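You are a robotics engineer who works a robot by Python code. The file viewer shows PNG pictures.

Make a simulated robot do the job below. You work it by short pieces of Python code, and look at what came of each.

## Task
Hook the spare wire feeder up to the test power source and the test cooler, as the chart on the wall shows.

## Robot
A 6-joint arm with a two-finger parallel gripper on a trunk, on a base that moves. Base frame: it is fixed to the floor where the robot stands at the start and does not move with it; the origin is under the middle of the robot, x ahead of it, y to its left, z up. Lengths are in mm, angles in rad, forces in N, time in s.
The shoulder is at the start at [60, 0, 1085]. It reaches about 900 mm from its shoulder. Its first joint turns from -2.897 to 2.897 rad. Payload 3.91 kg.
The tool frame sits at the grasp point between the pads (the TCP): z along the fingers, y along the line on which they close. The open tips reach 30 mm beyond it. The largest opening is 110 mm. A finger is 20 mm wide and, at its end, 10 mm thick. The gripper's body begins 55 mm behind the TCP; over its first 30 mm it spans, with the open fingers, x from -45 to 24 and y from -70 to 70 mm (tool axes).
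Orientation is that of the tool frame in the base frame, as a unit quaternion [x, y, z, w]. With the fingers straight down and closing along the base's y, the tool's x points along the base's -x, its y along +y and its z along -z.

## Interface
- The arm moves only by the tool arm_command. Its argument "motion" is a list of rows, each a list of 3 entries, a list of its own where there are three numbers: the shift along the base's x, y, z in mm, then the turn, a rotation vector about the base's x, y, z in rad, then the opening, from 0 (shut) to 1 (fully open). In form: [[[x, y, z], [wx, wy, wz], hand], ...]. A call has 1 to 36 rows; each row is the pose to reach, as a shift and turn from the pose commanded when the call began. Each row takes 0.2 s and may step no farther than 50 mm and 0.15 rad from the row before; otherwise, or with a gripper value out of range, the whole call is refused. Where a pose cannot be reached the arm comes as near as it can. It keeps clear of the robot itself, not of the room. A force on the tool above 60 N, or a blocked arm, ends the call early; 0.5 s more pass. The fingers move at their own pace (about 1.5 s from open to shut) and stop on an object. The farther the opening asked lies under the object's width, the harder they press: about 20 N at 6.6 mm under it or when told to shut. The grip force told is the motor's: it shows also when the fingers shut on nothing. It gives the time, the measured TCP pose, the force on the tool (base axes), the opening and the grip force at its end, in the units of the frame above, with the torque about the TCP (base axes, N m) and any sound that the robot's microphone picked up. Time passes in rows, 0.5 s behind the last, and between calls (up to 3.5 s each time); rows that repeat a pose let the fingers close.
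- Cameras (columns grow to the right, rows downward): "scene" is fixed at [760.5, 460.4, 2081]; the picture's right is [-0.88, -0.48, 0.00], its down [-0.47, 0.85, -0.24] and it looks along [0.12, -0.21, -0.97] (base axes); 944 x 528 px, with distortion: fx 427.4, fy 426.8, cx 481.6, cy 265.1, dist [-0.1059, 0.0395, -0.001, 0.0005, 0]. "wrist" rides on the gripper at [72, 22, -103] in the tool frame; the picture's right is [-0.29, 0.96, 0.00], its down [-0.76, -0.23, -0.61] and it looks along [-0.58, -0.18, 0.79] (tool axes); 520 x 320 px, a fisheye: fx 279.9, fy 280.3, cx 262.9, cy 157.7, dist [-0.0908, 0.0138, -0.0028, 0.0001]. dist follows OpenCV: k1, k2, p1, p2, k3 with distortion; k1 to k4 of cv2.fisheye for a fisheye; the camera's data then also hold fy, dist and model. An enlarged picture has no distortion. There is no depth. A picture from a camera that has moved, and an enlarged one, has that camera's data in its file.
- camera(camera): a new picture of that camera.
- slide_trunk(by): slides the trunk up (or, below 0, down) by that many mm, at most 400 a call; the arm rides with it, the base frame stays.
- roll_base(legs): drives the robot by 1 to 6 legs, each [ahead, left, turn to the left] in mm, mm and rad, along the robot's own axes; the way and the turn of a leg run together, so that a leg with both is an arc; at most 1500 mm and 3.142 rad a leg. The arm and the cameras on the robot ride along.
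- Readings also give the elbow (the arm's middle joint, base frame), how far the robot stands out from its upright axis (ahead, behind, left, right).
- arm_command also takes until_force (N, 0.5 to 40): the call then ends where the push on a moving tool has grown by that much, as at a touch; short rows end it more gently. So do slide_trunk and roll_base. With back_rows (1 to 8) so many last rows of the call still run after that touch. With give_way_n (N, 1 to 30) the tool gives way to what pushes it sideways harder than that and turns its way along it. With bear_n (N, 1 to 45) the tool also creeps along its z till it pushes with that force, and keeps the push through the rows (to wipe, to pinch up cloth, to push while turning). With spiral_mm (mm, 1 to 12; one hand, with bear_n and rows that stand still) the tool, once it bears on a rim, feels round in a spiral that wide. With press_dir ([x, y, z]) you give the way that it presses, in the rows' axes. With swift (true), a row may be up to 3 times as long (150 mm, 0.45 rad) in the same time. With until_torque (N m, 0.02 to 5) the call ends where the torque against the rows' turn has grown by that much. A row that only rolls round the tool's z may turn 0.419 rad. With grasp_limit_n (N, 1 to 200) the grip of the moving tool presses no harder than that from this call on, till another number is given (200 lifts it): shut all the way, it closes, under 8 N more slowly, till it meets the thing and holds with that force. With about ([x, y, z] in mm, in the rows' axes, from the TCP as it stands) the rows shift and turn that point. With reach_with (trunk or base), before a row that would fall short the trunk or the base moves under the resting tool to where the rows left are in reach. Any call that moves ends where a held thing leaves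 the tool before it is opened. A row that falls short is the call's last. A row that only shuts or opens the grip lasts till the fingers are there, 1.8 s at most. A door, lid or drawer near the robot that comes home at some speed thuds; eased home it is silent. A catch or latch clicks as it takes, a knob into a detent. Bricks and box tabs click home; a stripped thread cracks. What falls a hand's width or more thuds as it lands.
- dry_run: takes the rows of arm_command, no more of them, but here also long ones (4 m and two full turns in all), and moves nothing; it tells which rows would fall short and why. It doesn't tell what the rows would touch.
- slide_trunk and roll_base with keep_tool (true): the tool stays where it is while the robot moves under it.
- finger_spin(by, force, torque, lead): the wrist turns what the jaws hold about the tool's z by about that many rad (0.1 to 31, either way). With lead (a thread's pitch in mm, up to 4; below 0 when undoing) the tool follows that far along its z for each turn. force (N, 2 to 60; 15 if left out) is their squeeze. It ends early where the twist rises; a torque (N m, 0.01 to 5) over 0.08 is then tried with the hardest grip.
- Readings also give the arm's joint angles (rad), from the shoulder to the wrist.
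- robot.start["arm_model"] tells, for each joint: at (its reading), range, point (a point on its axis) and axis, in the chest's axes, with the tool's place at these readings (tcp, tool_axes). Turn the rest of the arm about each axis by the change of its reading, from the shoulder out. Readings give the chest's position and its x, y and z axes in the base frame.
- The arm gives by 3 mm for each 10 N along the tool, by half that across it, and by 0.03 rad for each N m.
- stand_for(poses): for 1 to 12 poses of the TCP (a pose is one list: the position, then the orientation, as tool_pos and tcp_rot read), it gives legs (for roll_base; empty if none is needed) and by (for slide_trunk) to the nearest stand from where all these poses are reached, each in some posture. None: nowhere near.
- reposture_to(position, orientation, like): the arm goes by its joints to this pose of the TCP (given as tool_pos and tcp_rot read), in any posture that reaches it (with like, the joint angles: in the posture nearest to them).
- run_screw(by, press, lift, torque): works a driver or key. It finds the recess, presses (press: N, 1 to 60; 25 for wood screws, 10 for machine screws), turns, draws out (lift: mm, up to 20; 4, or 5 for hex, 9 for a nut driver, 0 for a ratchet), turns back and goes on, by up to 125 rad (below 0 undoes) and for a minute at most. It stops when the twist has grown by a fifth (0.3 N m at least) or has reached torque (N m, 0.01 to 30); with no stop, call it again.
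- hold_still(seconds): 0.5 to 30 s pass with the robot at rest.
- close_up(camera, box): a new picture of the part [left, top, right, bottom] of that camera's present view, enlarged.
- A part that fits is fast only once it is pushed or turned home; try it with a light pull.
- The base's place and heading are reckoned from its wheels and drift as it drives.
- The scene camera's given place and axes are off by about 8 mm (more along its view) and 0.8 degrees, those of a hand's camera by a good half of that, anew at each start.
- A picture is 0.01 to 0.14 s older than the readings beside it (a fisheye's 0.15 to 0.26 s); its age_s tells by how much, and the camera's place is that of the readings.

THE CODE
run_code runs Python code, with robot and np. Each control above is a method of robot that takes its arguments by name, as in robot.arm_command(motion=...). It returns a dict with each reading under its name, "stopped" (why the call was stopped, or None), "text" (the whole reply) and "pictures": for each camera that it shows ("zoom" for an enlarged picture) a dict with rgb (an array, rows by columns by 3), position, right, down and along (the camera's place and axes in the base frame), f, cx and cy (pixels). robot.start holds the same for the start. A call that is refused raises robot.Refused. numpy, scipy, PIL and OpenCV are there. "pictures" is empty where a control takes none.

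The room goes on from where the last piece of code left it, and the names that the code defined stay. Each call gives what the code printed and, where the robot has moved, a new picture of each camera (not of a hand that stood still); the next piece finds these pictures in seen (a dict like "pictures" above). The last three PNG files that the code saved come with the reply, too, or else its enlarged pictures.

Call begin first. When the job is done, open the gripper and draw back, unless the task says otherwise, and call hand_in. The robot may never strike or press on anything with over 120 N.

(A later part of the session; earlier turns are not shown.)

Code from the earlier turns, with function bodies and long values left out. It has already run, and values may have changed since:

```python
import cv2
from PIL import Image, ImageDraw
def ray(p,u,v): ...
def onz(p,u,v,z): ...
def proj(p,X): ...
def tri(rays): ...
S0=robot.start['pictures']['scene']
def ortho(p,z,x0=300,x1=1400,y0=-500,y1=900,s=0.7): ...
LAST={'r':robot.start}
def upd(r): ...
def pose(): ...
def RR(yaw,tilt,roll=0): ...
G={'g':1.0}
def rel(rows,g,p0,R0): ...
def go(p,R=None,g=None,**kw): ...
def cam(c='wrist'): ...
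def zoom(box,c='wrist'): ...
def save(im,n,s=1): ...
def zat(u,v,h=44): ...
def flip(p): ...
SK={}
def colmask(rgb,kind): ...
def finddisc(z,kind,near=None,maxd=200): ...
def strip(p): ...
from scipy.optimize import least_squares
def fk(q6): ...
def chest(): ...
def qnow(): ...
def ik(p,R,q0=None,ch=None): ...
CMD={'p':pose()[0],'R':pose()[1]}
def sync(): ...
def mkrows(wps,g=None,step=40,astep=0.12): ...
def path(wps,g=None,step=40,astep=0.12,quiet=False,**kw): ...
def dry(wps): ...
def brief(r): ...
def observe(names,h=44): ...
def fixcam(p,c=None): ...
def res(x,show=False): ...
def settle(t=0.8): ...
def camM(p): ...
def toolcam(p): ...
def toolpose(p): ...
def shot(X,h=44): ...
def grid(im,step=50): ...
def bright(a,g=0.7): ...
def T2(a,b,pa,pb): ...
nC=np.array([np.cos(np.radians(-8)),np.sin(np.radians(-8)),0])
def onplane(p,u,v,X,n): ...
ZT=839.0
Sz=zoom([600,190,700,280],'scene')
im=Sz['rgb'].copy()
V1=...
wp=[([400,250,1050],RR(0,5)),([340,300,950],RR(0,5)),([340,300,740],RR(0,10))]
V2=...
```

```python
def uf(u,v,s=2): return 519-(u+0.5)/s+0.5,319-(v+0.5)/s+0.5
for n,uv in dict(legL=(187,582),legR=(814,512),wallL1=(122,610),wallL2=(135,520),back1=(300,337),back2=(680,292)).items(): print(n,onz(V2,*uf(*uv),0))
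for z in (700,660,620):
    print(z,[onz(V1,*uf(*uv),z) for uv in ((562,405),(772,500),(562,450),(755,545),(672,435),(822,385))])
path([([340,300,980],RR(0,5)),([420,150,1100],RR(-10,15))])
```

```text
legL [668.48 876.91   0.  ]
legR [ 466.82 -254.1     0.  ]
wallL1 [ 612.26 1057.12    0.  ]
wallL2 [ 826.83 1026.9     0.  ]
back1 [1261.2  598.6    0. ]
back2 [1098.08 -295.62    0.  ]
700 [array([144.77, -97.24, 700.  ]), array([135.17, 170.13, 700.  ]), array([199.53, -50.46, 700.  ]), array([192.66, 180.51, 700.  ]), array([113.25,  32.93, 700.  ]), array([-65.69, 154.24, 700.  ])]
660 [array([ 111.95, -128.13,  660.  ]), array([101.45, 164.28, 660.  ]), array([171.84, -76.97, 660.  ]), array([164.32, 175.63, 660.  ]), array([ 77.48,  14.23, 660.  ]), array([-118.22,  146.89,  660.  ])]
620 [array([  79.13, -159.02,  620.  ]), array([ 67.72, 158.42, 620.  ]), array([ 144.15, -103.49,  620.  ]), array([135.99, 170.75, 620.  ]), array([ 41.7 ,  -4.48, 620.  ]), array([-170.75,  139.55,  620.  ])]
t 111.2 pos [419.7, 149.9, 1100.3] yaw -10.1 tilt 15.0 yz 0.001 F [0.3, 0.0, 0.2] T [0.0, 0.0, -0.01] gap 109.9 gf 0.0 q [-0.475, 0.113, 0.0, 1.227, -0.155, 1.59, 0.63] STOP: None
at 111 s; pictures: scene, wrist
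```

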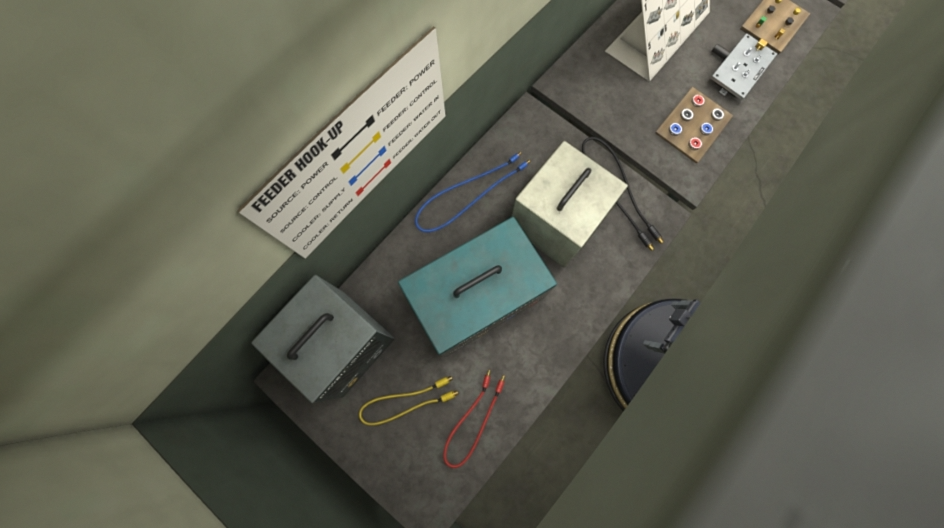

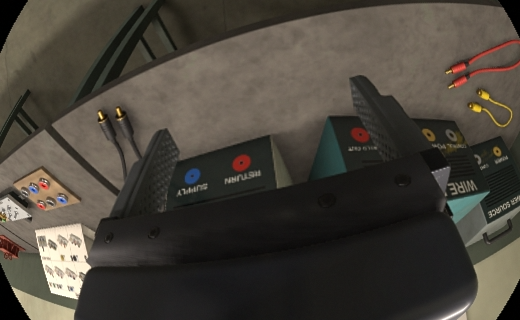

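```python
import time
def trunk(by,**kw):
    r=upd(robot.slide_trunk(by=by,**kw));r=settle(1.0);sync();brief(r);print('trunk left',r['trunk travel left (down, up)'],'chest',r['chest position']);return r
trunk(260)
wp=[([400,150,1100],RR(-120,25)),([330,200,880],RR(-125,45))]
if dry(wp):
    path(wp);settle();V3=fixcam(cam());save(bright(flip(V3)),'a.png',2);print(V3['position'])
```

```text
t 115.8 pos [420.2, 150.1, 1359.1] yaw -9.9 tilt 15.0 yz 0.001 F [0.2, -1.1, -0.3] T [-0.03, -0.02, -0.01] gap 109.9 gf 0.1 q [-0.476, 0.115, 0.0, 1.218, -0.157, 1.597, 0.63] STOP: None
   >> mean force: [0.1, 0.08, -0.22]
trunk left [-585.0, 5.0] chest [0.9, 1.5, 1142.6]
dry: every row is in reach
t 121.3 pos [328.9, 201.0, 880.9] yaw -125.2 tilt 45.0 yz -0.005 F [-0.3, 0.5, 0.0] T [0.0, 0.0, 0.01] gap 109.9 gf 0.1 q [-0.731, 1.134, 0.0, 1.431, -0.159, 1.349, 3.011] STOP: None
[425.76 291.83 905.42]
at 122 s; pictures: scene, wrist, a.png
```

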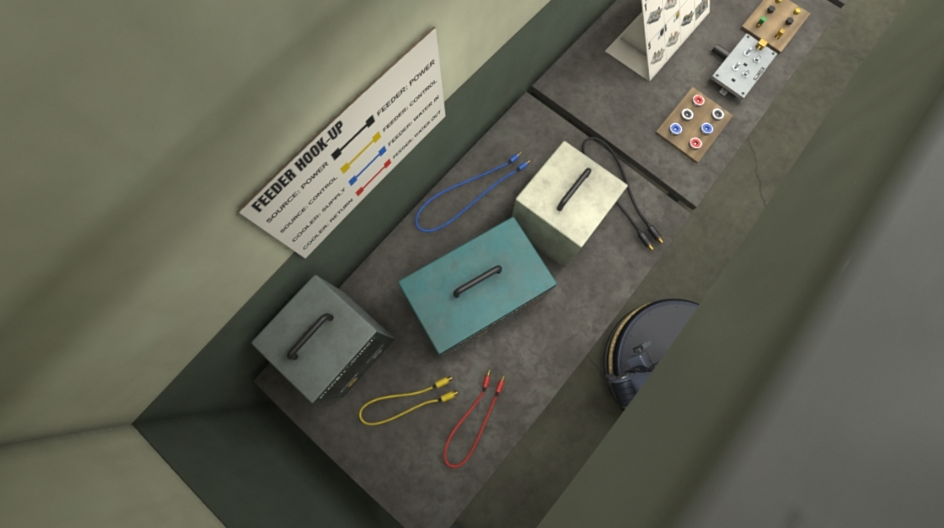

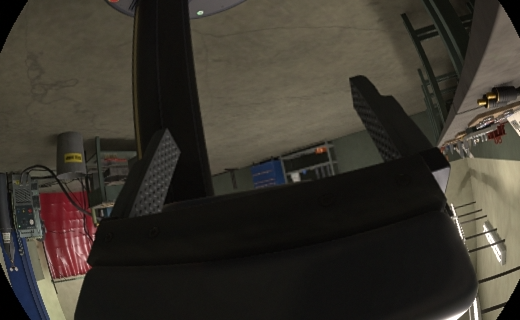

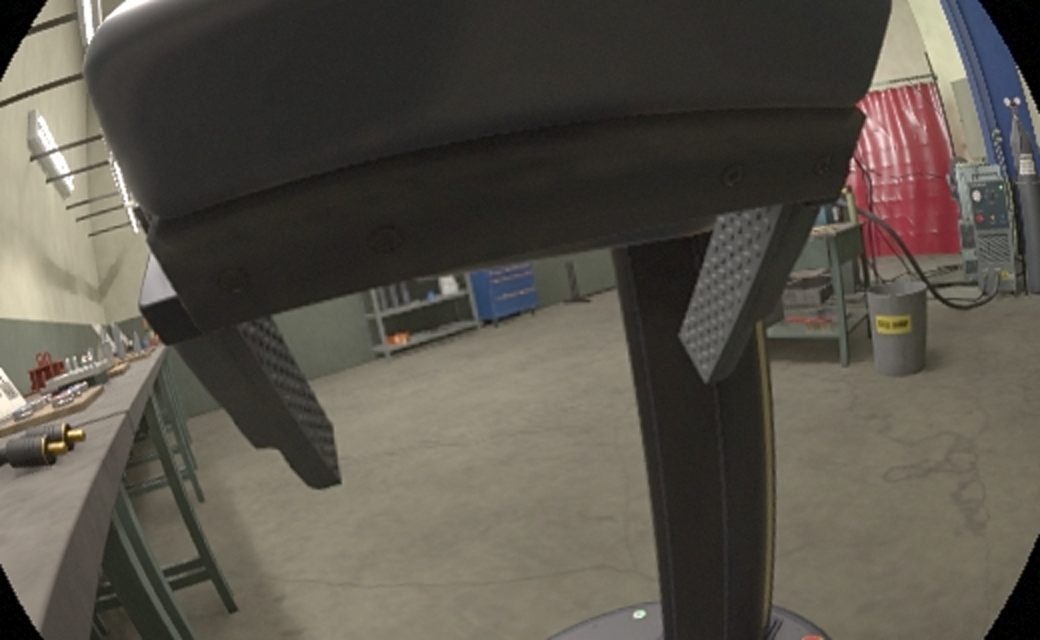

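```python
print([ (z,proj(V3,[130,0,z])[0]) for z in (820,860,900,940)])
wp=[([330,200,860],RR(-118,62))]
if dry(wp):
    path(wp);settle();V4=fixcam(cam());im=bright(V4['rgb']).copy();print(V4['position'])
    im=cv2.resize(im,None,fx=2,fy=2,interpolation=cv2.INTER_CUBIC)
    for z,c in ((839,(255,0,0)),(900,(0,255,0)),(977,(0,128,255))):
        pts=proj(V4,[[-100,-130,z],[150,-130,z],[150,0,z],[150,130,z],[-100,130,z]])
        for u,v in pts: cv2.drawMarker(im,(int(2*u),int(2*v)),c,0,8,1)
    save(im[::-1,::-1].copy(),'a.png')
```

```text
[(820, array([257.68, 141.29])), (860, array([263.17, 167.01])), (900, array([268.78, 193.23])), (940, array([274.37, 219.33]))]
dry: every row is in reach
t 123.9 pos [329.7, 201.7, 860.3] yaw -118.2 tilt 62.3 yz 0.004 F [-0.3, 0.0, 0.2] T [-0.04, 0.03, 0.04] gap 109.9 gf 0.1 q [-0.791, 1.342, 0.0, 1.223, -0.255, 1.641, 2.99] STOP: None
[414.46 303.9  844.92]
at 125 s; pictures: scene, wrist, a.png
```

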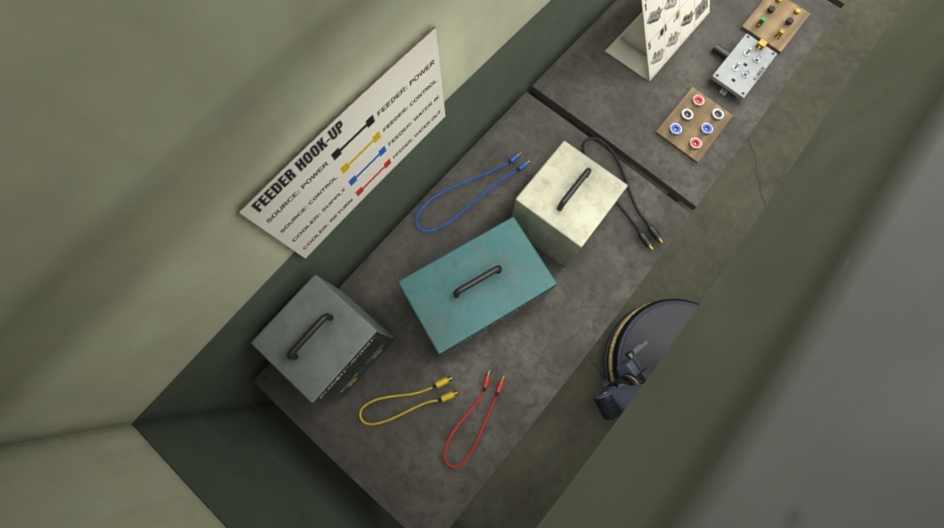

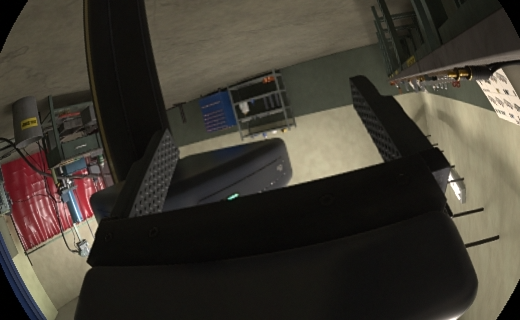

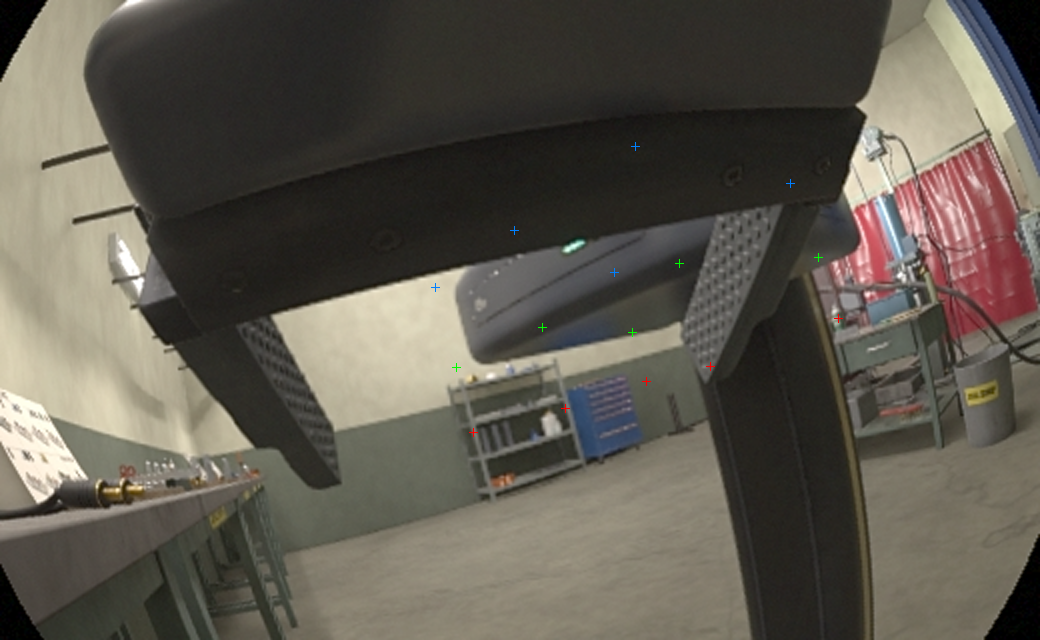

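```python
path([([330,200,900],RR(-118,45)),([400,150,1120],RR(-110,25)),([520,100,1300],RR(-10,25))])
settle();U1=fixcam(cam());save(grid(cv2.resize(bright(U1['rgb']),None,fx=2,fy=2,interpolation=cv2.INTER_CUBIC)),'a.png')
wp=[([760,100,1380],RR(-10,15))]
if dry(wp):
    path(wp);settle();U2=fixcam(cam());save(grid(cv2.resize(bright(U2['rgb']),None,fx=2,fy=2,interpolation=cv2.INTER_CUBIC)),'b.png')
```

```text
t 130.1 pos [520.2, 100.4, 1302.1] yaw -10.4 tilt 24.8 yz -0.001 F [0.6, 0.3, -0.6] T [0.0, 0.01, 0.0] gap 109.9 gf 0.2 q [-0.298, 0.232, 0.0, 1.297, -0.208, 1.227, 0.51] STOP: None
dry: would fall short: row 2 (row 2: joint 3 at its end (1 is at the shoulder); short by 81.0 mm and 0.07 rad; no clear posture reaches the last pose from here; it does with the base 200.0 mm ahead and 0.0 to the left; with reach_with the robot looks for a place from which the rows are in reach)
at 131 s; pictures: scene, wrist, a.png
```

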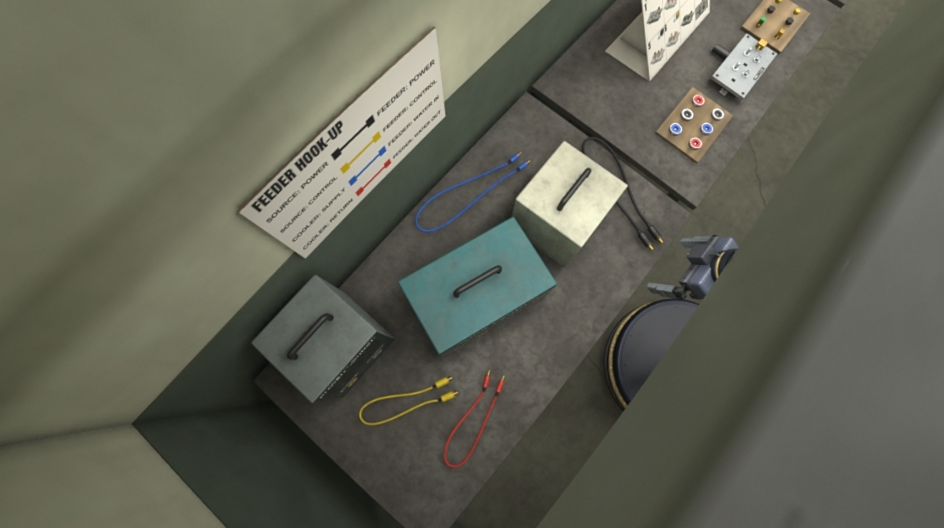

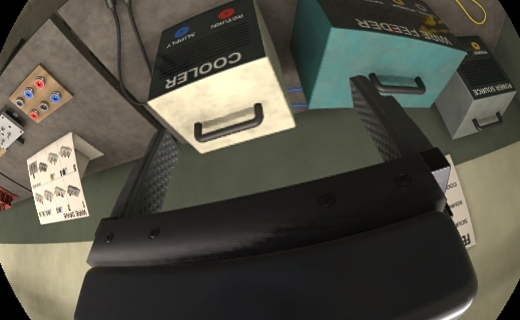

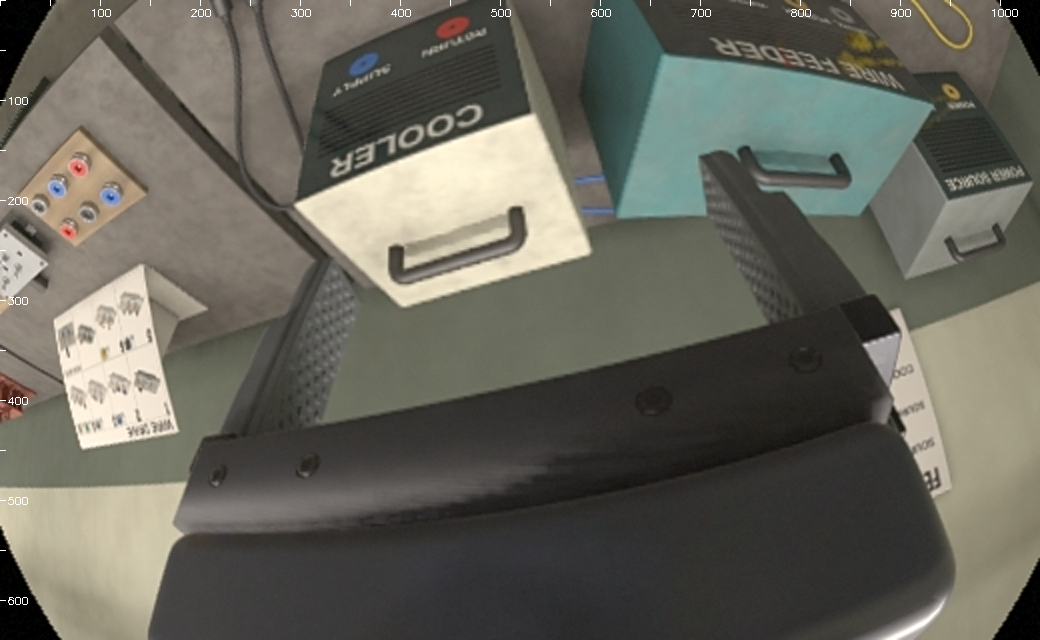

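```python
nF=np.array([np.cos(np.radians(-29.1)),np.sin(np.radians(-29.1)),0])
h=lambda u,v:((u-0.5)/2,(v-0.5)/2)
c1=onplane(U1,*h(296,203),SK['cR'],nC);c2=onplane(U1,*h(528,114),SK['cR'],nC);print('cooler top front',c1,c2)
zc=(c1[2]+c2[2])/2;c3=onz(U1,*h(591,255),zc);c4=onz(U1,*h(402,306),zc);print('back',c3,c4)
f1=onplane(U1,*h(664,55),SK['fO'],nF);f2=onplane(U1,*h(933,104),SK['fO'],nF);print('feeder',f1,f2)
zf=(f1[2]+f2[2])/2;f3=onz(U1,*h(859,215),zf);f4=onz(U1,*h(615,218),zf);print('back',f3,f4)
print('handles',tri([ray(U1,*h(457,260)),ray(S0,574,189)]),tri([ray(U1,*h(800,179)),ray(S0,477,282)]))
Sz2=zoom([390,130,640,365],'scene');save(grid(Sz2['rgb']),'a.png')
X3=np.array([c1,c2,c3,c4,f1,f2,f3,f4]);print(proj(Sz2,X3))
```

```text
cooler top front [ 650.33 -141.93 1057.61] [ 679.41   64.98 1056.66]
back [ 887.98   38.92 1057.14] [ 852.92 -173.64 1057.14]
feeder [ 686.99  177.65 1039.92] [ 849.05  468.81 1037.95]
back [1027.75  371.37 1038.94] [ 866.43   76.87 1038.94]
handles (array([ 773.  ,  -50.62, 1087.56]), [3.78, 3.78]) (array([ 875.31,  275.51, 1059.84]), [1.91, 1.91])
[[722.08 125.69]
 [625.01 260.23]
 [474.96 159.7 ]
 [581.03  31.12]
 [572.97 344.17]
 [322.47 502.24]
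 [229.63 348.35]
 [474.89 199.93]]
at 131 s; pictures: a.png
```

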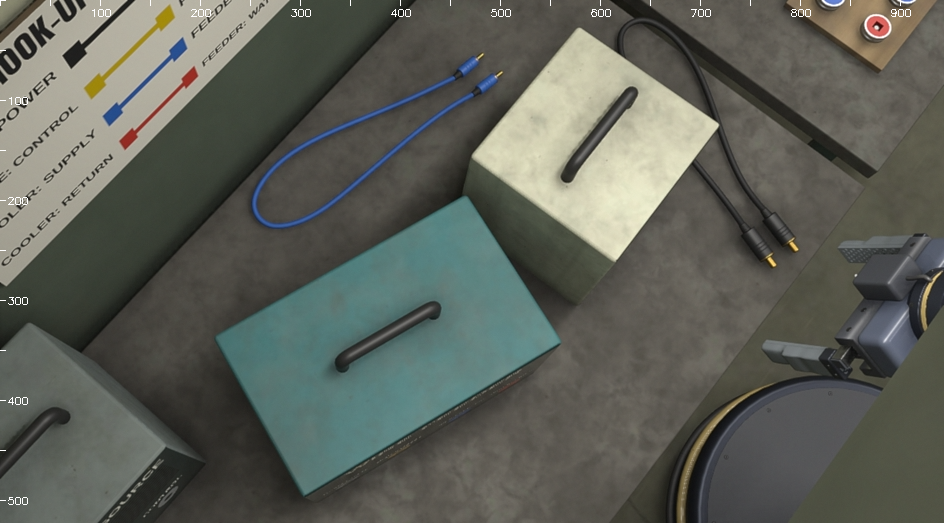

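```python
Xs=np.array([c1,c2,c3,c4,f1,f2,f3,f4,[471.5,-118.5,848],[454.3,-154.8,848]])
Us=np.array([(719,123),(616,261),(471,156),(578,28),(561,342),(305,496),(216,339),(467,196),(773,265),(797,250)],float)
wt=np.array([1,1,1,1,.5,.25,.25,.5,2,2])
f=lambda c: np.r_[((proj(fixcam(Sz2,c),Xs)-Us)*wt[:,None]).ravel()/1.5,c[:3]/0.012,c[3:]/8]
s=least_squares(f,np.zeros(6),x_scale=[.01]*3+[5]*3);CS=s.x;print(np.degrees(CS[:3]),CS[3:]);print(proj(fixcam(Sz2,CS),Xs)-Us)
def scene(box=None):
    return fixcam(cam('scene') if box is None else zoom(box,'scene'),CS)
Sf=fixcam(Sz2,CS)
bl=[(455,74),(400,98),(350,119),(300,144),(270,168),(255,192),(254,209),(262,222),(280,227),(305,220),(335,198),(380,161),(420,128),(450,108),(474,94)]
P=np.array([onz(Sf,u,v,843) for u,v in bl]);L=np.r_[0,np.cumsum(np.linalg.norm(np.diff(P,axis=0),axis=1))]
for a,b in zip(P,L): print(a,round(b))
for bx in (330,380,420):
  for t in (0,15,25):
    q,e,pts=ik([1105,160,868],RR(0,t),[0,0.9,1,0,1,0],(bx,150,1143,0));print(bx,t,q,round(e,3),'elbow',pts[2],'wrist',pts[4])
```

```text
[-0.26  0.51 -1.28] [1.75 1.46 6.55]
[[-1.6   3.78]
 [ 1.05 -1.46]
 [-2.15 -0.96]
 [ 0.35  0.32]
 [ 1.94  0.64]
 [ 2.65  0.07]
 [ 1.53  0.29]
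 [ 0.86 -0.47]
 [ 1.15  0.12]
 [-0.75 -0.6 ]]
[ 993.72 -149.91  843.  ] 0
[1043.67  -76.46  843.  ] 89
[1089.07  -11.76  843.  ] 168
[1130.67   57.31  843.  ] 248
[1148.12  109.79  843.  ] 304
[1147.21  150.93  843.  ] 345
[1135.01  172.96  843.  ] 370
[1115.26  183.52  843.  ] 393
[1089.83  177.12  843.  ] 419
[1065.22  150.86  843.  ] 455
[1045.9   101.93  843.  ] 507
[1019.49   22.11  843.  ] 591
[995.61 -50.48 843.  ] 668
[973.75 -99.38 843.  ] 721
[ 954.54 -136.16  843.  ] 763
330 0 [-0.01  1.65  0.03 -0.    1.4   0.01] 0.07 elbow [ 754.89  154.81 1142.98] wrist [1085.05  159.72 1073.73]
330 15 [-0.02  1.46  0.47 -0.01  0.95  0.02] 0.0 elbow [ 748.22  155.1  1212.69] wrist [1052.01  160.02 1066.03]
330 25 [-0.02  1.37  0.71 -0.01  0.62  0.03] 0.0 elbow [ 740.43  155.25 1244.92] wrist [1018.43  160.02 1053.82]
380 0 [-0.02  1.46  0.45 -0.    1.23  0.02] 0.0 elbow [ 798.16  155.07 1213.  ] wrist [1105.07  160.02 1073.  ]
380 15 [-0.02  1.3   0.83 -0.01  0.75  0.02] 0.0 elbow [ 782.54  155.26 1268.98] wrist [1052.01  160.02 1066.03]
380 25 [-0.02  1.25  1.   -0.02  0.46  0.03] 0.0 elbow [ 775.15  155.46 1287.53] wrist [1018.43  160.02 1053.82]
420 0 [-0.02  1.32  0.75 -0.    1.07  0.02] 0.0 elbow [ 825.23  155.19 1261.39] wrist [1105.07  160.02 1073.  ]
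420 15 [-0.02  1.21  1.04 -0.01  0.63  0.03] 0.0 elbow [ 809.33  155.41 1300.36] wrist [1052.01  160.02 1066.03]
420 25 [-0.02  1.17  1.19 -0.03  0.35  0.04] 0.0 elbow [ 802.84  155.66 1313.3 ] wrist [1018.43  160.02 1053.82]
at 131 s; pictures: none, as the robot has not moved
```

```python
nW=np.array([np.cos(np.radians(-10.6)),np.sin(np.radians(-10.6)),0]);XW=np.array([1195,160,0.])
for uv in ((45,163),(75,219)): print('bracket',onplane(V4,*uf(*uv),XW,nW))
for uv in ((2,103),(32,158),(48,180)): print('bracket',onplane(V3,*uf(*uv),XW,nW))
def roll(legs,**kw):
    r=upd(robot.roll_base(legs=legs,**kw));st=r['stopped'];tx=r['text'];brief(r)
    r=settle(1.0);sync();print('base',r['robot x, y, heading'],'chest',r['chest position'],'tcp',r['tool_pos']);return r
roll([[0,150,0],[250,0,0]])
```

```text
bracket [  889.19 -1474.09  2039.83]
bracket [  802.23 -1938.76  2029.51]
bracket [  790.56 -2001.11  2060.68]
bracket [  660.51 -2696.04  2014.13]
bracket [  573.26 -3162.24  2011.06]
t 133.9 pos [772.8, 251.6, 1300.9] yaw -10.4 tilt 24.8 yz -0.001 F [-0.1, -0.1, 0.3] T [0.0, -0.01, 0.01] gap 109.9 gf 0.0 q [-0.298, 0.234, 0.0, 1.299, -0.209, 1.227, 0.513] STOP: None
base [253.7, 151.2, -0.0] chest [252.8, 152.2, 1143.1] tcp [772.5, 251.6, 1301.0]
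at 135 s; pictures: scene, wrist
```

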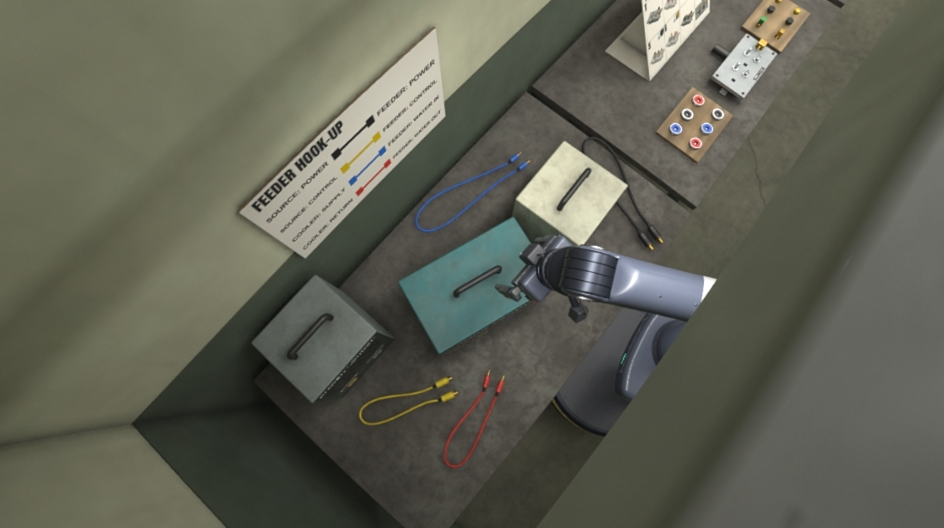

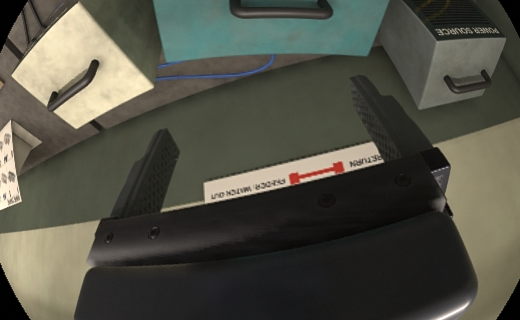

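```python
S=scene();print('carriage front',[onz(S,u,v,950) for u,v in ((617,385),(625,355),(650,316))])
go([700,200,1300],RR(0,20))
roll([[140,0,0]])
wp=[([1000,160,1200],RR(0,8))]
if dry(wp):
    path(wp);settle();U2=fixcam(cam());save(grid(cv2.resize(bright(U2['rgb']),None,fx=2,fy=2,interpolation=cv2.INTER_CUBIC)),'a.png');print(LAST['r']['chest position'])
```

```text
carriage front [array([421.39, 311.23, 950.  ]), array([437.08, 231.68, 950.  ]), array([422.3 , 104.54, 950.  ])]
t 136.6 pos [701.1, 198.8, 1300.3] yaw -0.3 tilt 19.8 yz 0.001 F [-0.8, 0.4, -1.0] T [-0.02, 0.03, -0.03] gap 109.9 gf 0.1 q [-0.145, 0.042, 0.0, 1.485, -0.051, 1.272, 0.157] STOP: None
t 138.2 pos [840.9, 198.9, 1300.7] yaw -0.3 tilt 19.8 yz 0.001 F [-1.1, 0.0, -0.4] T [0.0, -0.02, 0.0] gap 109.9 gf 0.1 q [-0.145, 0.042, 0.0, 1.485, -0.051, 1.272, 0.157] STOP: None
base [390.5, 154.7, -0.002] chest [392.8, 152.9, 1143.0] tcp [840.6, 198.9, 1300.8]
dry: every row is in reach
t 141.4 pos [999.2, 159.7, 1198.5] yaw 0.1 tilt 8.0 yz -0.000 F [-0.3, 0.4, 1.1] T [0.03, 0.01, -0.03] gap 109.9 gf 0.0 q [-0.016, 0.614, 0.0, 1.033, -0.002, 1.354, 0.012] STOP: None
[393.0, 152.5, 1143.5]
at 142 s; pictures: scene, wrist, a.png
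```

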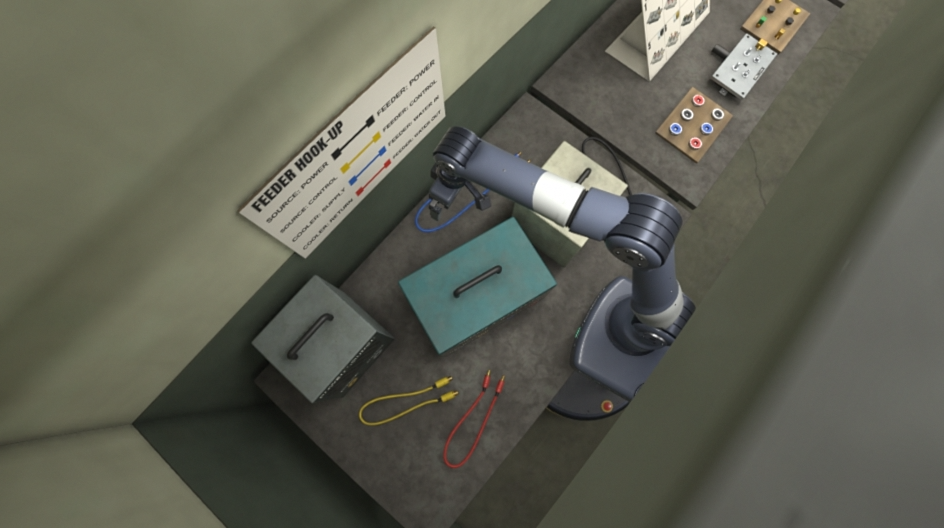

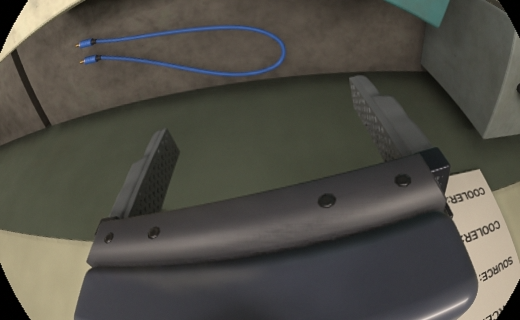

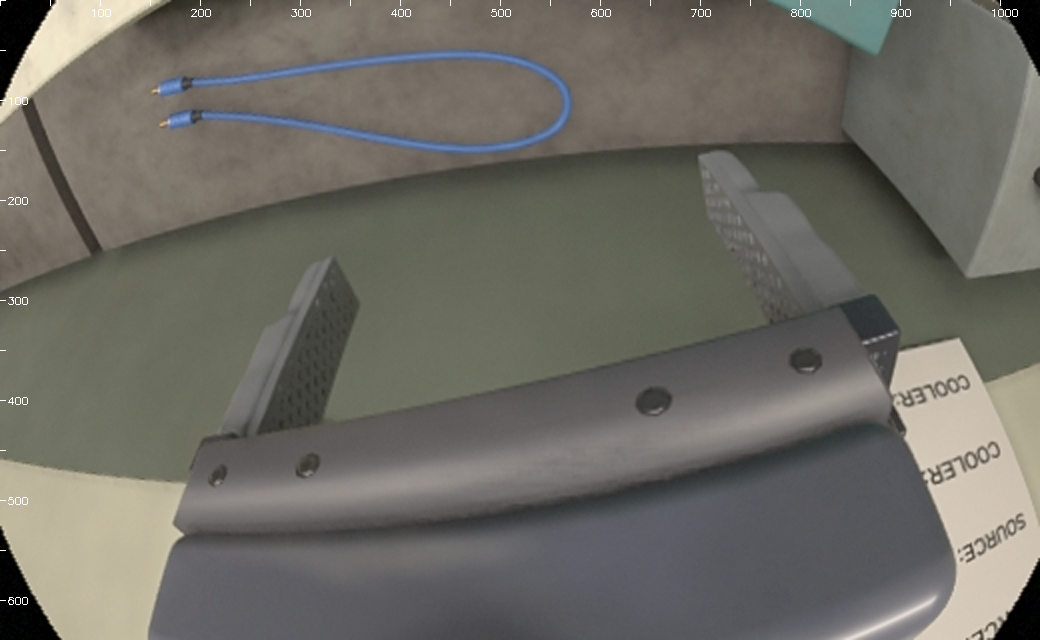

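```python
print('back edge',[onz(U2,*h(*uv),ZT) for uv in ((300,197),(500,158),(700,143))])
print('feeder corner',onz(U2,*h(879,53),1039),onz(U2,*h(780,3),1039))
print('cable',[onz(U2,*h(*uv),ZT+3.5) for uv in ((480,55),(530,64),(555,80),(567,103),(555,128),(520,143))])
def omap(p,z,cx,cy,half=100,s=4,g=0.75):
    n=int(2*half*s);xx=cx+half-np.arange(n)/s;yy=cy+half-np.arange(n)/s
    X=np.stack([np.repeat(xx,n),np.tile(yy,n),np.full(n*n,z)],1)
    uv=proj(p,X).reshape(n,n,2).astype(np.float32)
    im=np.ascontiguousarray(bright(cv2.remap(p['rgb'],uv[...,0],uv[...,1],cv2.INTER_CUBIC),g))
    st=20 if half<=110 else 50
    for x in range(int(np.ceil((cx-half)/st))*st,int(cx+half),st):
        r_=int(round((cx+half-x)*s));cv2.putText(im,str(x),(2,r_+4),0,0.35,(255,255,255),1)
        for y in range(int(np.ceil((cy-half)/st))*st,int(cy+half),st):
            cv2.drawMarker(im,(int(round((cy+half-y)*s)),r_),(255,255,255),cv2.MARKER_CROSS,4,1)
    for y in range(int(np.ceil((cy-half)/st))*st,int(cy+half),st):
        cv2.putText(im,str(y),(int((cy+half-y)*s)-10,10),0,0.35,(255,255,255),1)
    return im
go([1065,165,1060],RR(5,8),g=0.4);settle();U3=fixcam(cam())
save(omap(U3,ZT+3.5,1100,150,100),'a.png')
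```

```text
back edge [array([1125.48,  -94.39,  839.  ]), array([1157.25,  110.26,  839.  ]), array([1193.73,  300.64,  839.  ])]
feeder corner [1028.72  375.18 1039.  ] [ 993.82  308.07 1039.  ]
cable [array([1050.57,  126.61,  842.5 ]), array([1072.12,  164.12,  842.5 ]), array([1093.33,  180.4 ,  842.5 ]), array([1118.44,  184.61,  842.5 ]), array([1140.2 ,  167.72,  842.5 ]), array([1145.8 ,  133.06,  842.5 ])]
t 143.6 pos [1065.4, 165.6, 1059.3] yaw 5.1 tilt 7.7 yz 0.002 F [0.3, -0.3, 0.1] T [0.02, 0.01, 0.0] gap 43.7 gf 0.0 q [-0.017, 0.92, 0.0, 0.942, 0.012, 1.145, -0.077] STOP: None
at 144 s; pictures: scene, wrist, a.png
```

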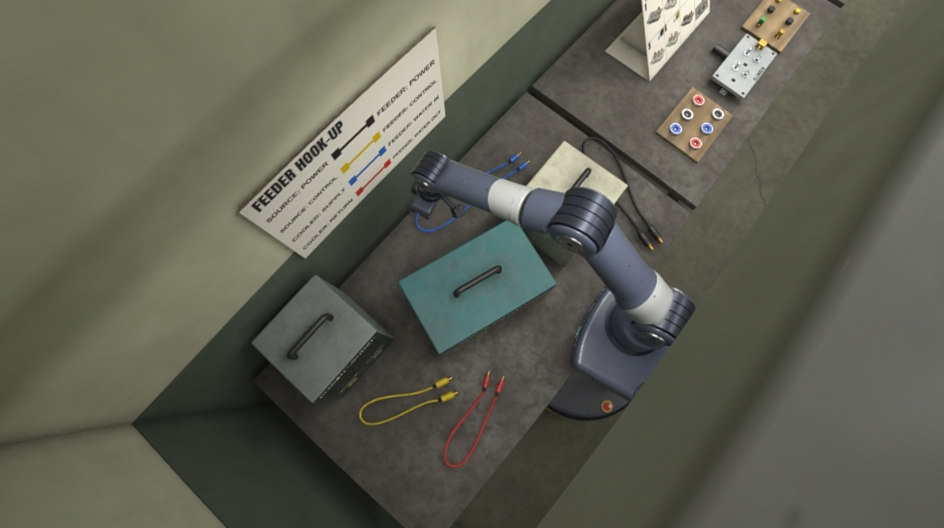

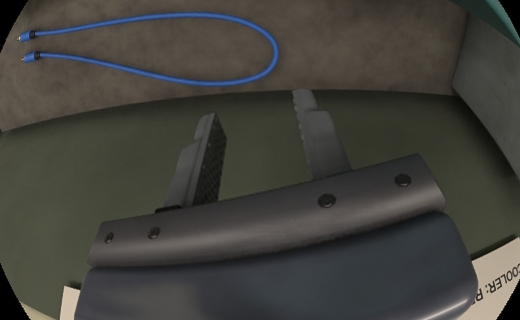

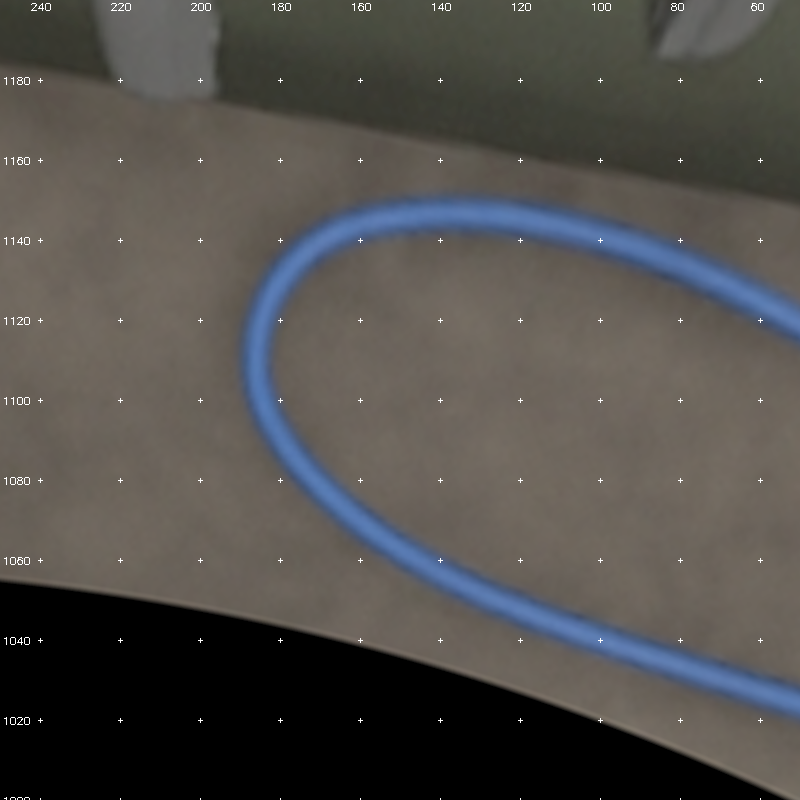

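```python
def tcp_for(X,R,gz):  # TCP such that the tool point (0,0,gz) is at X
    return np.array(X,float)-R[:,2]*gz
def lowtip(P,R): return min((P+R@np.array([x,y,30.]))[2] for x in(-10,10) for y in (-10,10))
Rg=RR(12,8);Pg=tcp_for([1100,184.3,ZT+3.3],Rg,28)
print(Pg,lowtip(Pg,Rg))
wp=[(Pg+[0,0,120],Rg),(Pg+[0,0,35],Rg)]
if dry(wp):
    path(wp,g=0.3,step=25);settle();U4=fixcam(cam())
    save(omap(shot([1100,184,842],60),ZT+3.3,1100,184,40,8),'a.png')
    print(LAST['r']['chest position'],LAST['r']['elbow'])
```

```text
[1096.19  183.49  870.03] 838.9277328529162
dry: every row is in reach
t 146.4 pos [1095.5, 184.1, 903.0] yaw 11.9 tilt 8.1 yz 0.003 F [0.6, 0.1, -0.6] T [0.03, -0.02, -0.03] gap 32.9 gf 0.0 q [-0.04, 1.227, 0.0, 0.836, 0.037, 0.939, -0.187] STOP: None
[393.5, 152.5, 1143.5] [782.0, 163.6, 1292.4]
at 147 s; pictures: scene, wrist, a.png
```

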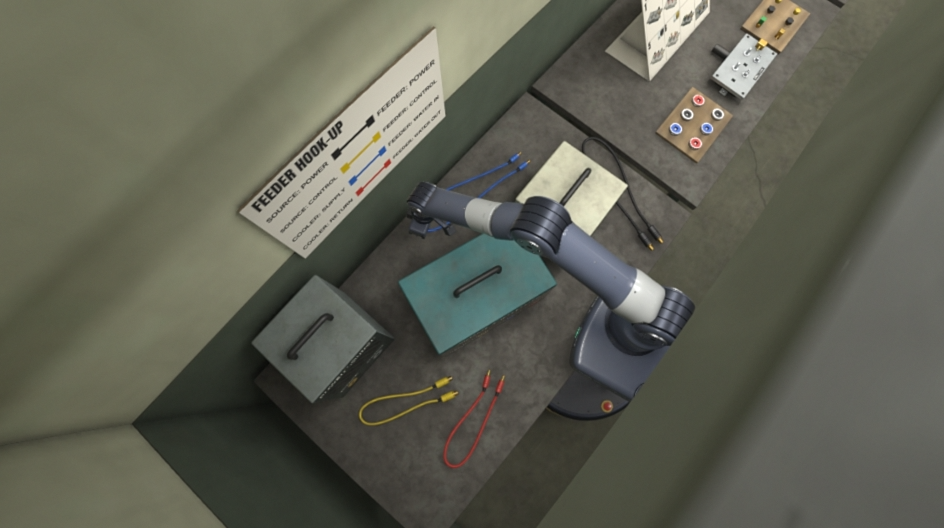

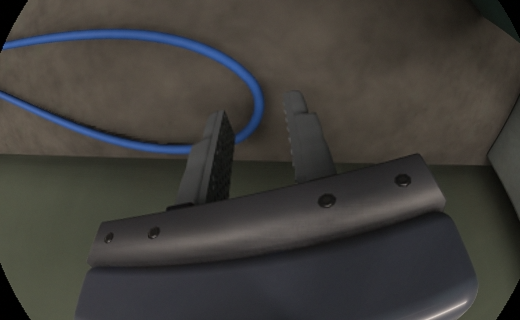

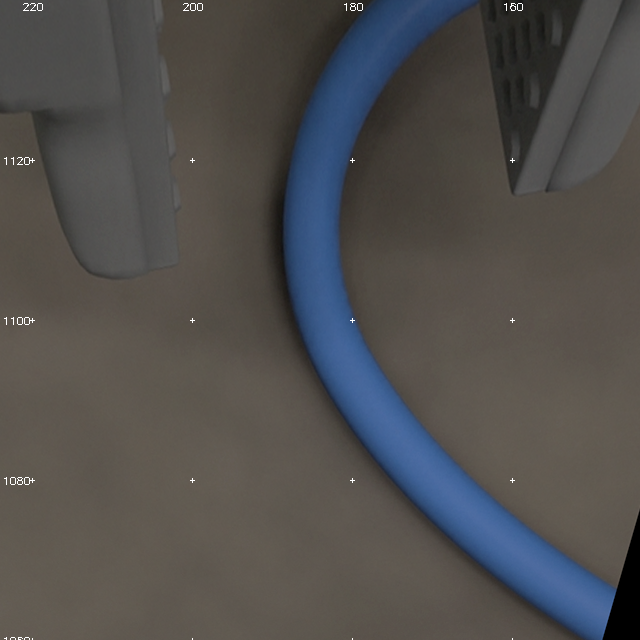

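```python
go(Pg+[0,0,7],Rg,step=15,until_force=4)
r=go(Pg+[0,0,-5],Rg,step=0.6,until_force=2.5)
r=settle(0.6);brief(r);print(lowtip(*pose()))
```

```text
t 148.8 pos [1095.6, 184.1, 878.0] yaw 11.9 tilt 8.1 yz 0.003 F [0.7, 0.3, -0.3] T [-0.03, 0.0, -0.01] gap 32.9 gf 0.1 q [-0.04, 1.279, 0.0, 0.822, 0.037, 0.901, -0.188] STOP: None
t 151.9 pos [1095.8, 184.0, 871.1] yaw 11.9 tilt 8.1 yz 0.003 F [-0.2, 0.4, -0.4] T [-0.02, 0.01, 0.02] gap 32.5 gf 0.1 q [-0.04, 1.292, 0.0, 0.815, 0.037, 0.895, -0.187] STOP: stopped in row 13: the force on the tool changed by as much as was asked; the commanded pose now lies on the row's line, as far along as the tool got
   >> stopped in row 13: the force on the tool changed by as much as was asked; the commanded pose now lies on the row's line, as far along as the tool got
t 152.5 pos [1095.8, 183.8, 871.2] yaw 11.9 tilt 8.1 yz 0.003 F [0.0, 0.3, -1.2] T [0.0, 0.0, 0.01] gap 32.8 gf 0.0 q [-0.04, 1.292, 0.0, 0.817, 0.037, 0.895, -0.188] STOP: None
   >> mean force: [-0.23, -0.34, -0.1]
840.0567644404964
at 152 s; pictures: scene, wrist
```

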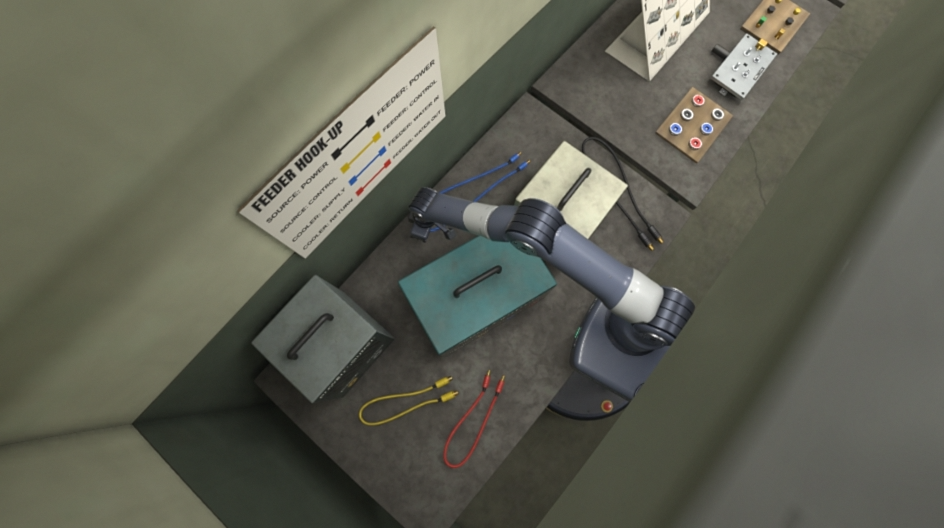

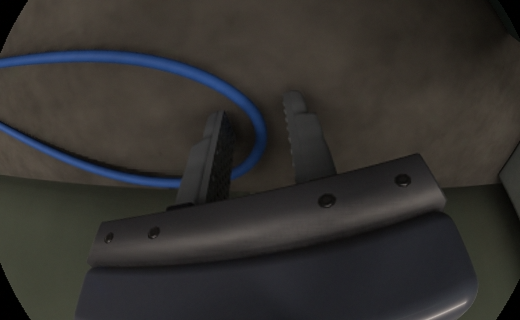

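```python
ZT=839.7
def grip(g,n=1,**kw):
    G['g']=g
    r=upd(robot.arm_command(motion=[[[0,0,0],[0,0,0],float(g)]]*n,**kw));brief(r);return r
sync()
grip(0,3)
P=CMD['p'].copy()
go(P+[-5,-5,60],step=10);settle();brief(LAST['r'])
save(bright(shot(CMD['p']+CMD['R'][:,2]*25,70)['rgb']),'a.png')
```

```text
t 153.6 pos [1095.8, 183.7, 871.3] yaw 11.9 tilt 8.0 yz 0.004 F [-0.6, -0.2, -0.1] T [0.01, 0.0, 0.04] gap 7.2 gf 20.2 q [-0.04, 1.292, 0.0, 0.815, 0.037, 0.897, -0.187] STOP: None
   >> mean force: [0.19, -0.43, -0.27]
t 155.4 pos [1091.1, 178.7, 930.1] yaw 11.9 tilt 8.0 yz 0.004 F [0.1, -0.3, 0.5] T [0.01, 0.03, 0.02] gap 7.1 gf 20.1 q [-0.031, 1.168, 0.0, 0.871, 0.037, 0.965, -0.194] STOP: None
t 156.2 pos [1091.2, 178.8, 929.9] yaw 11.9 tilt 8.0 yz 0.004 F [-0.2, 0.4, 0.7] T [-0.01, 0.01, 0.01] gap 7.1 gf 20.8 q [-0.031, 1.169, 0.0, 0.869, 0.037, 0.965, -0.194] STOP: None
   >> mean force: [0.01, -0.16, 0.01]
at 156 s; pictures: scene, wrist, a.png
```

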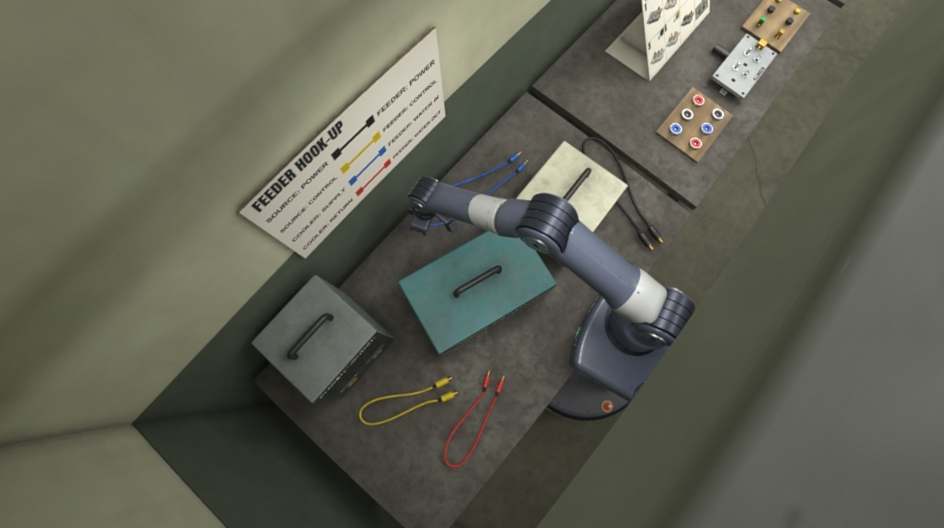

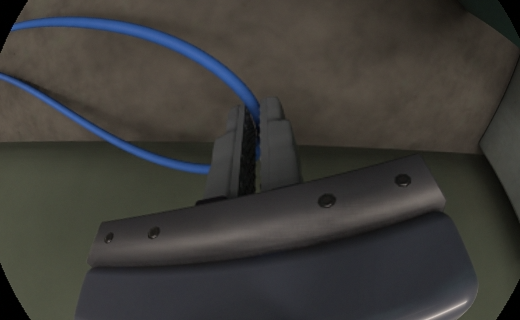

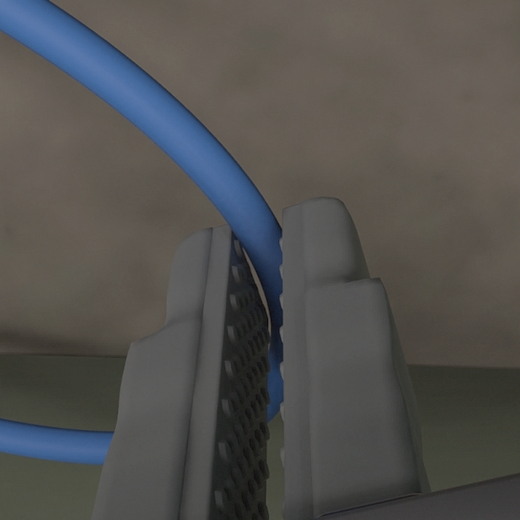

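```python
wp=[([1080,160,1020],RR(10,8)),([1055,110,1140],RR(5,12)),([1035,50,1240],RR(0,20))]
if dry(wp):
    path(wp,step=14);settle();brief(LAST['r'])
    save(bright(shot(CMD['p']+CMD['R'][:,2]*25,70)['rgb']),'a.png')
```

```text
dry: every row is in reach
t 161.9 pos [1036.3, 50.1, 1238.5] yaw -0.0 tilt 20.0 yz -0.002 F [-0.8, -0.5, -0.2] T [0.03, -0.02, 0.02] gap 6.2 gf 20.2 q [0.194, 0.614, 0.0, 0.941, 0.066, 1.243, -0.204] STOP: None
t 162.7 pos [1036.2, 50.1, 1238.8] yaw -0.0 tilt 19.9 yz -0.004 F [0.3, -0.1, -0.8] T [0.01, -0.01, -0.01] gap 6.2 gf 19.8 q [0.194, 0.614, 0.0, 0.939, 0.066, 1.244, -0.204] STOP: None
   >> mean force: [0.0, -0.02, -0.85]
at 163 s; pictures: scene, wrist, a.png
```

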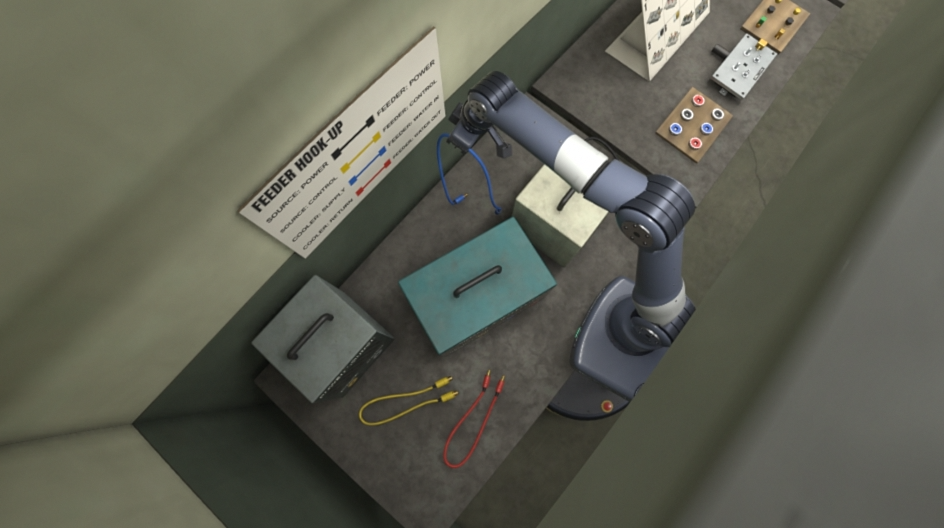

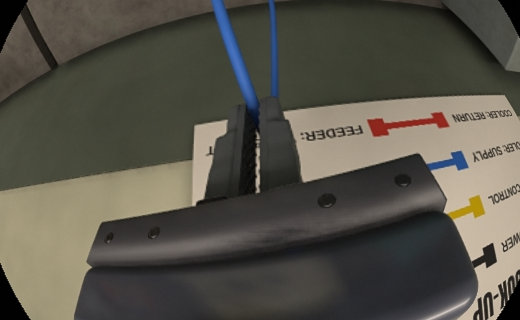

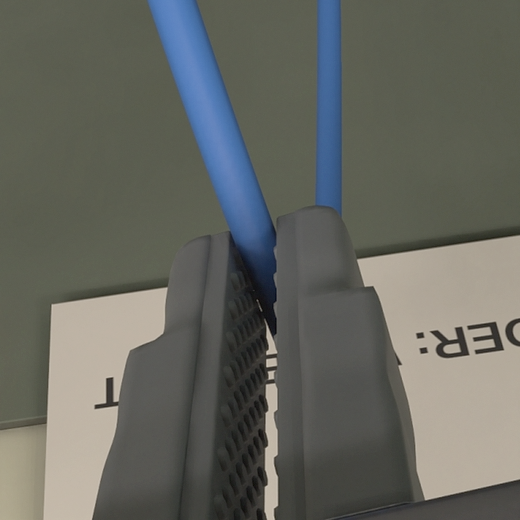

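```python
wp=[([1020,70,1320],RR(0,25)),([1015,80,1350],RR(0,30,90))]
wp2=[([1000,100,1480],RR(0,55,90)),([995,110,1610],RR(0,78,90))]
if dry(wp+wp2):
    path(wp,step=14,astep=0.06);settle();brief(LAST['r'])
    save(bright(shot(CMD['p']+CMD['R'][:,2]*25,70)['rgb']),'a.png')
```

```text
dry: every row is in reach
t 171.9 pos [1014.7, 80.9, 1350.3] yaw -89.5 tilt 29.7 yz 0.496 F [-0.2, -0.4, -1.6] T [-0.02, 0.0, -0.02] gap 6.3 gf 19.9 q [0.155, 0.45, 0.0, 0.902, 0.08, 1.276, 1.407] STOP: None
t 172.7 pos [1014.9, 80.9, 1350.4] yaw -89.5 tilt 29.7 yz 0.495 F [-0.1, 0.5, -1.5] T [-0.04, 0.03, 0.01] gap 6.3 gf 20.0 q [0.155, 0.45, 0.0, 0.901, 0.08, 1.278, 1.405] STOP: None
   >> mean force: [-0.16, -0.11, -1.29]
at 173 s; pictures: scene, wrist, a.png
```

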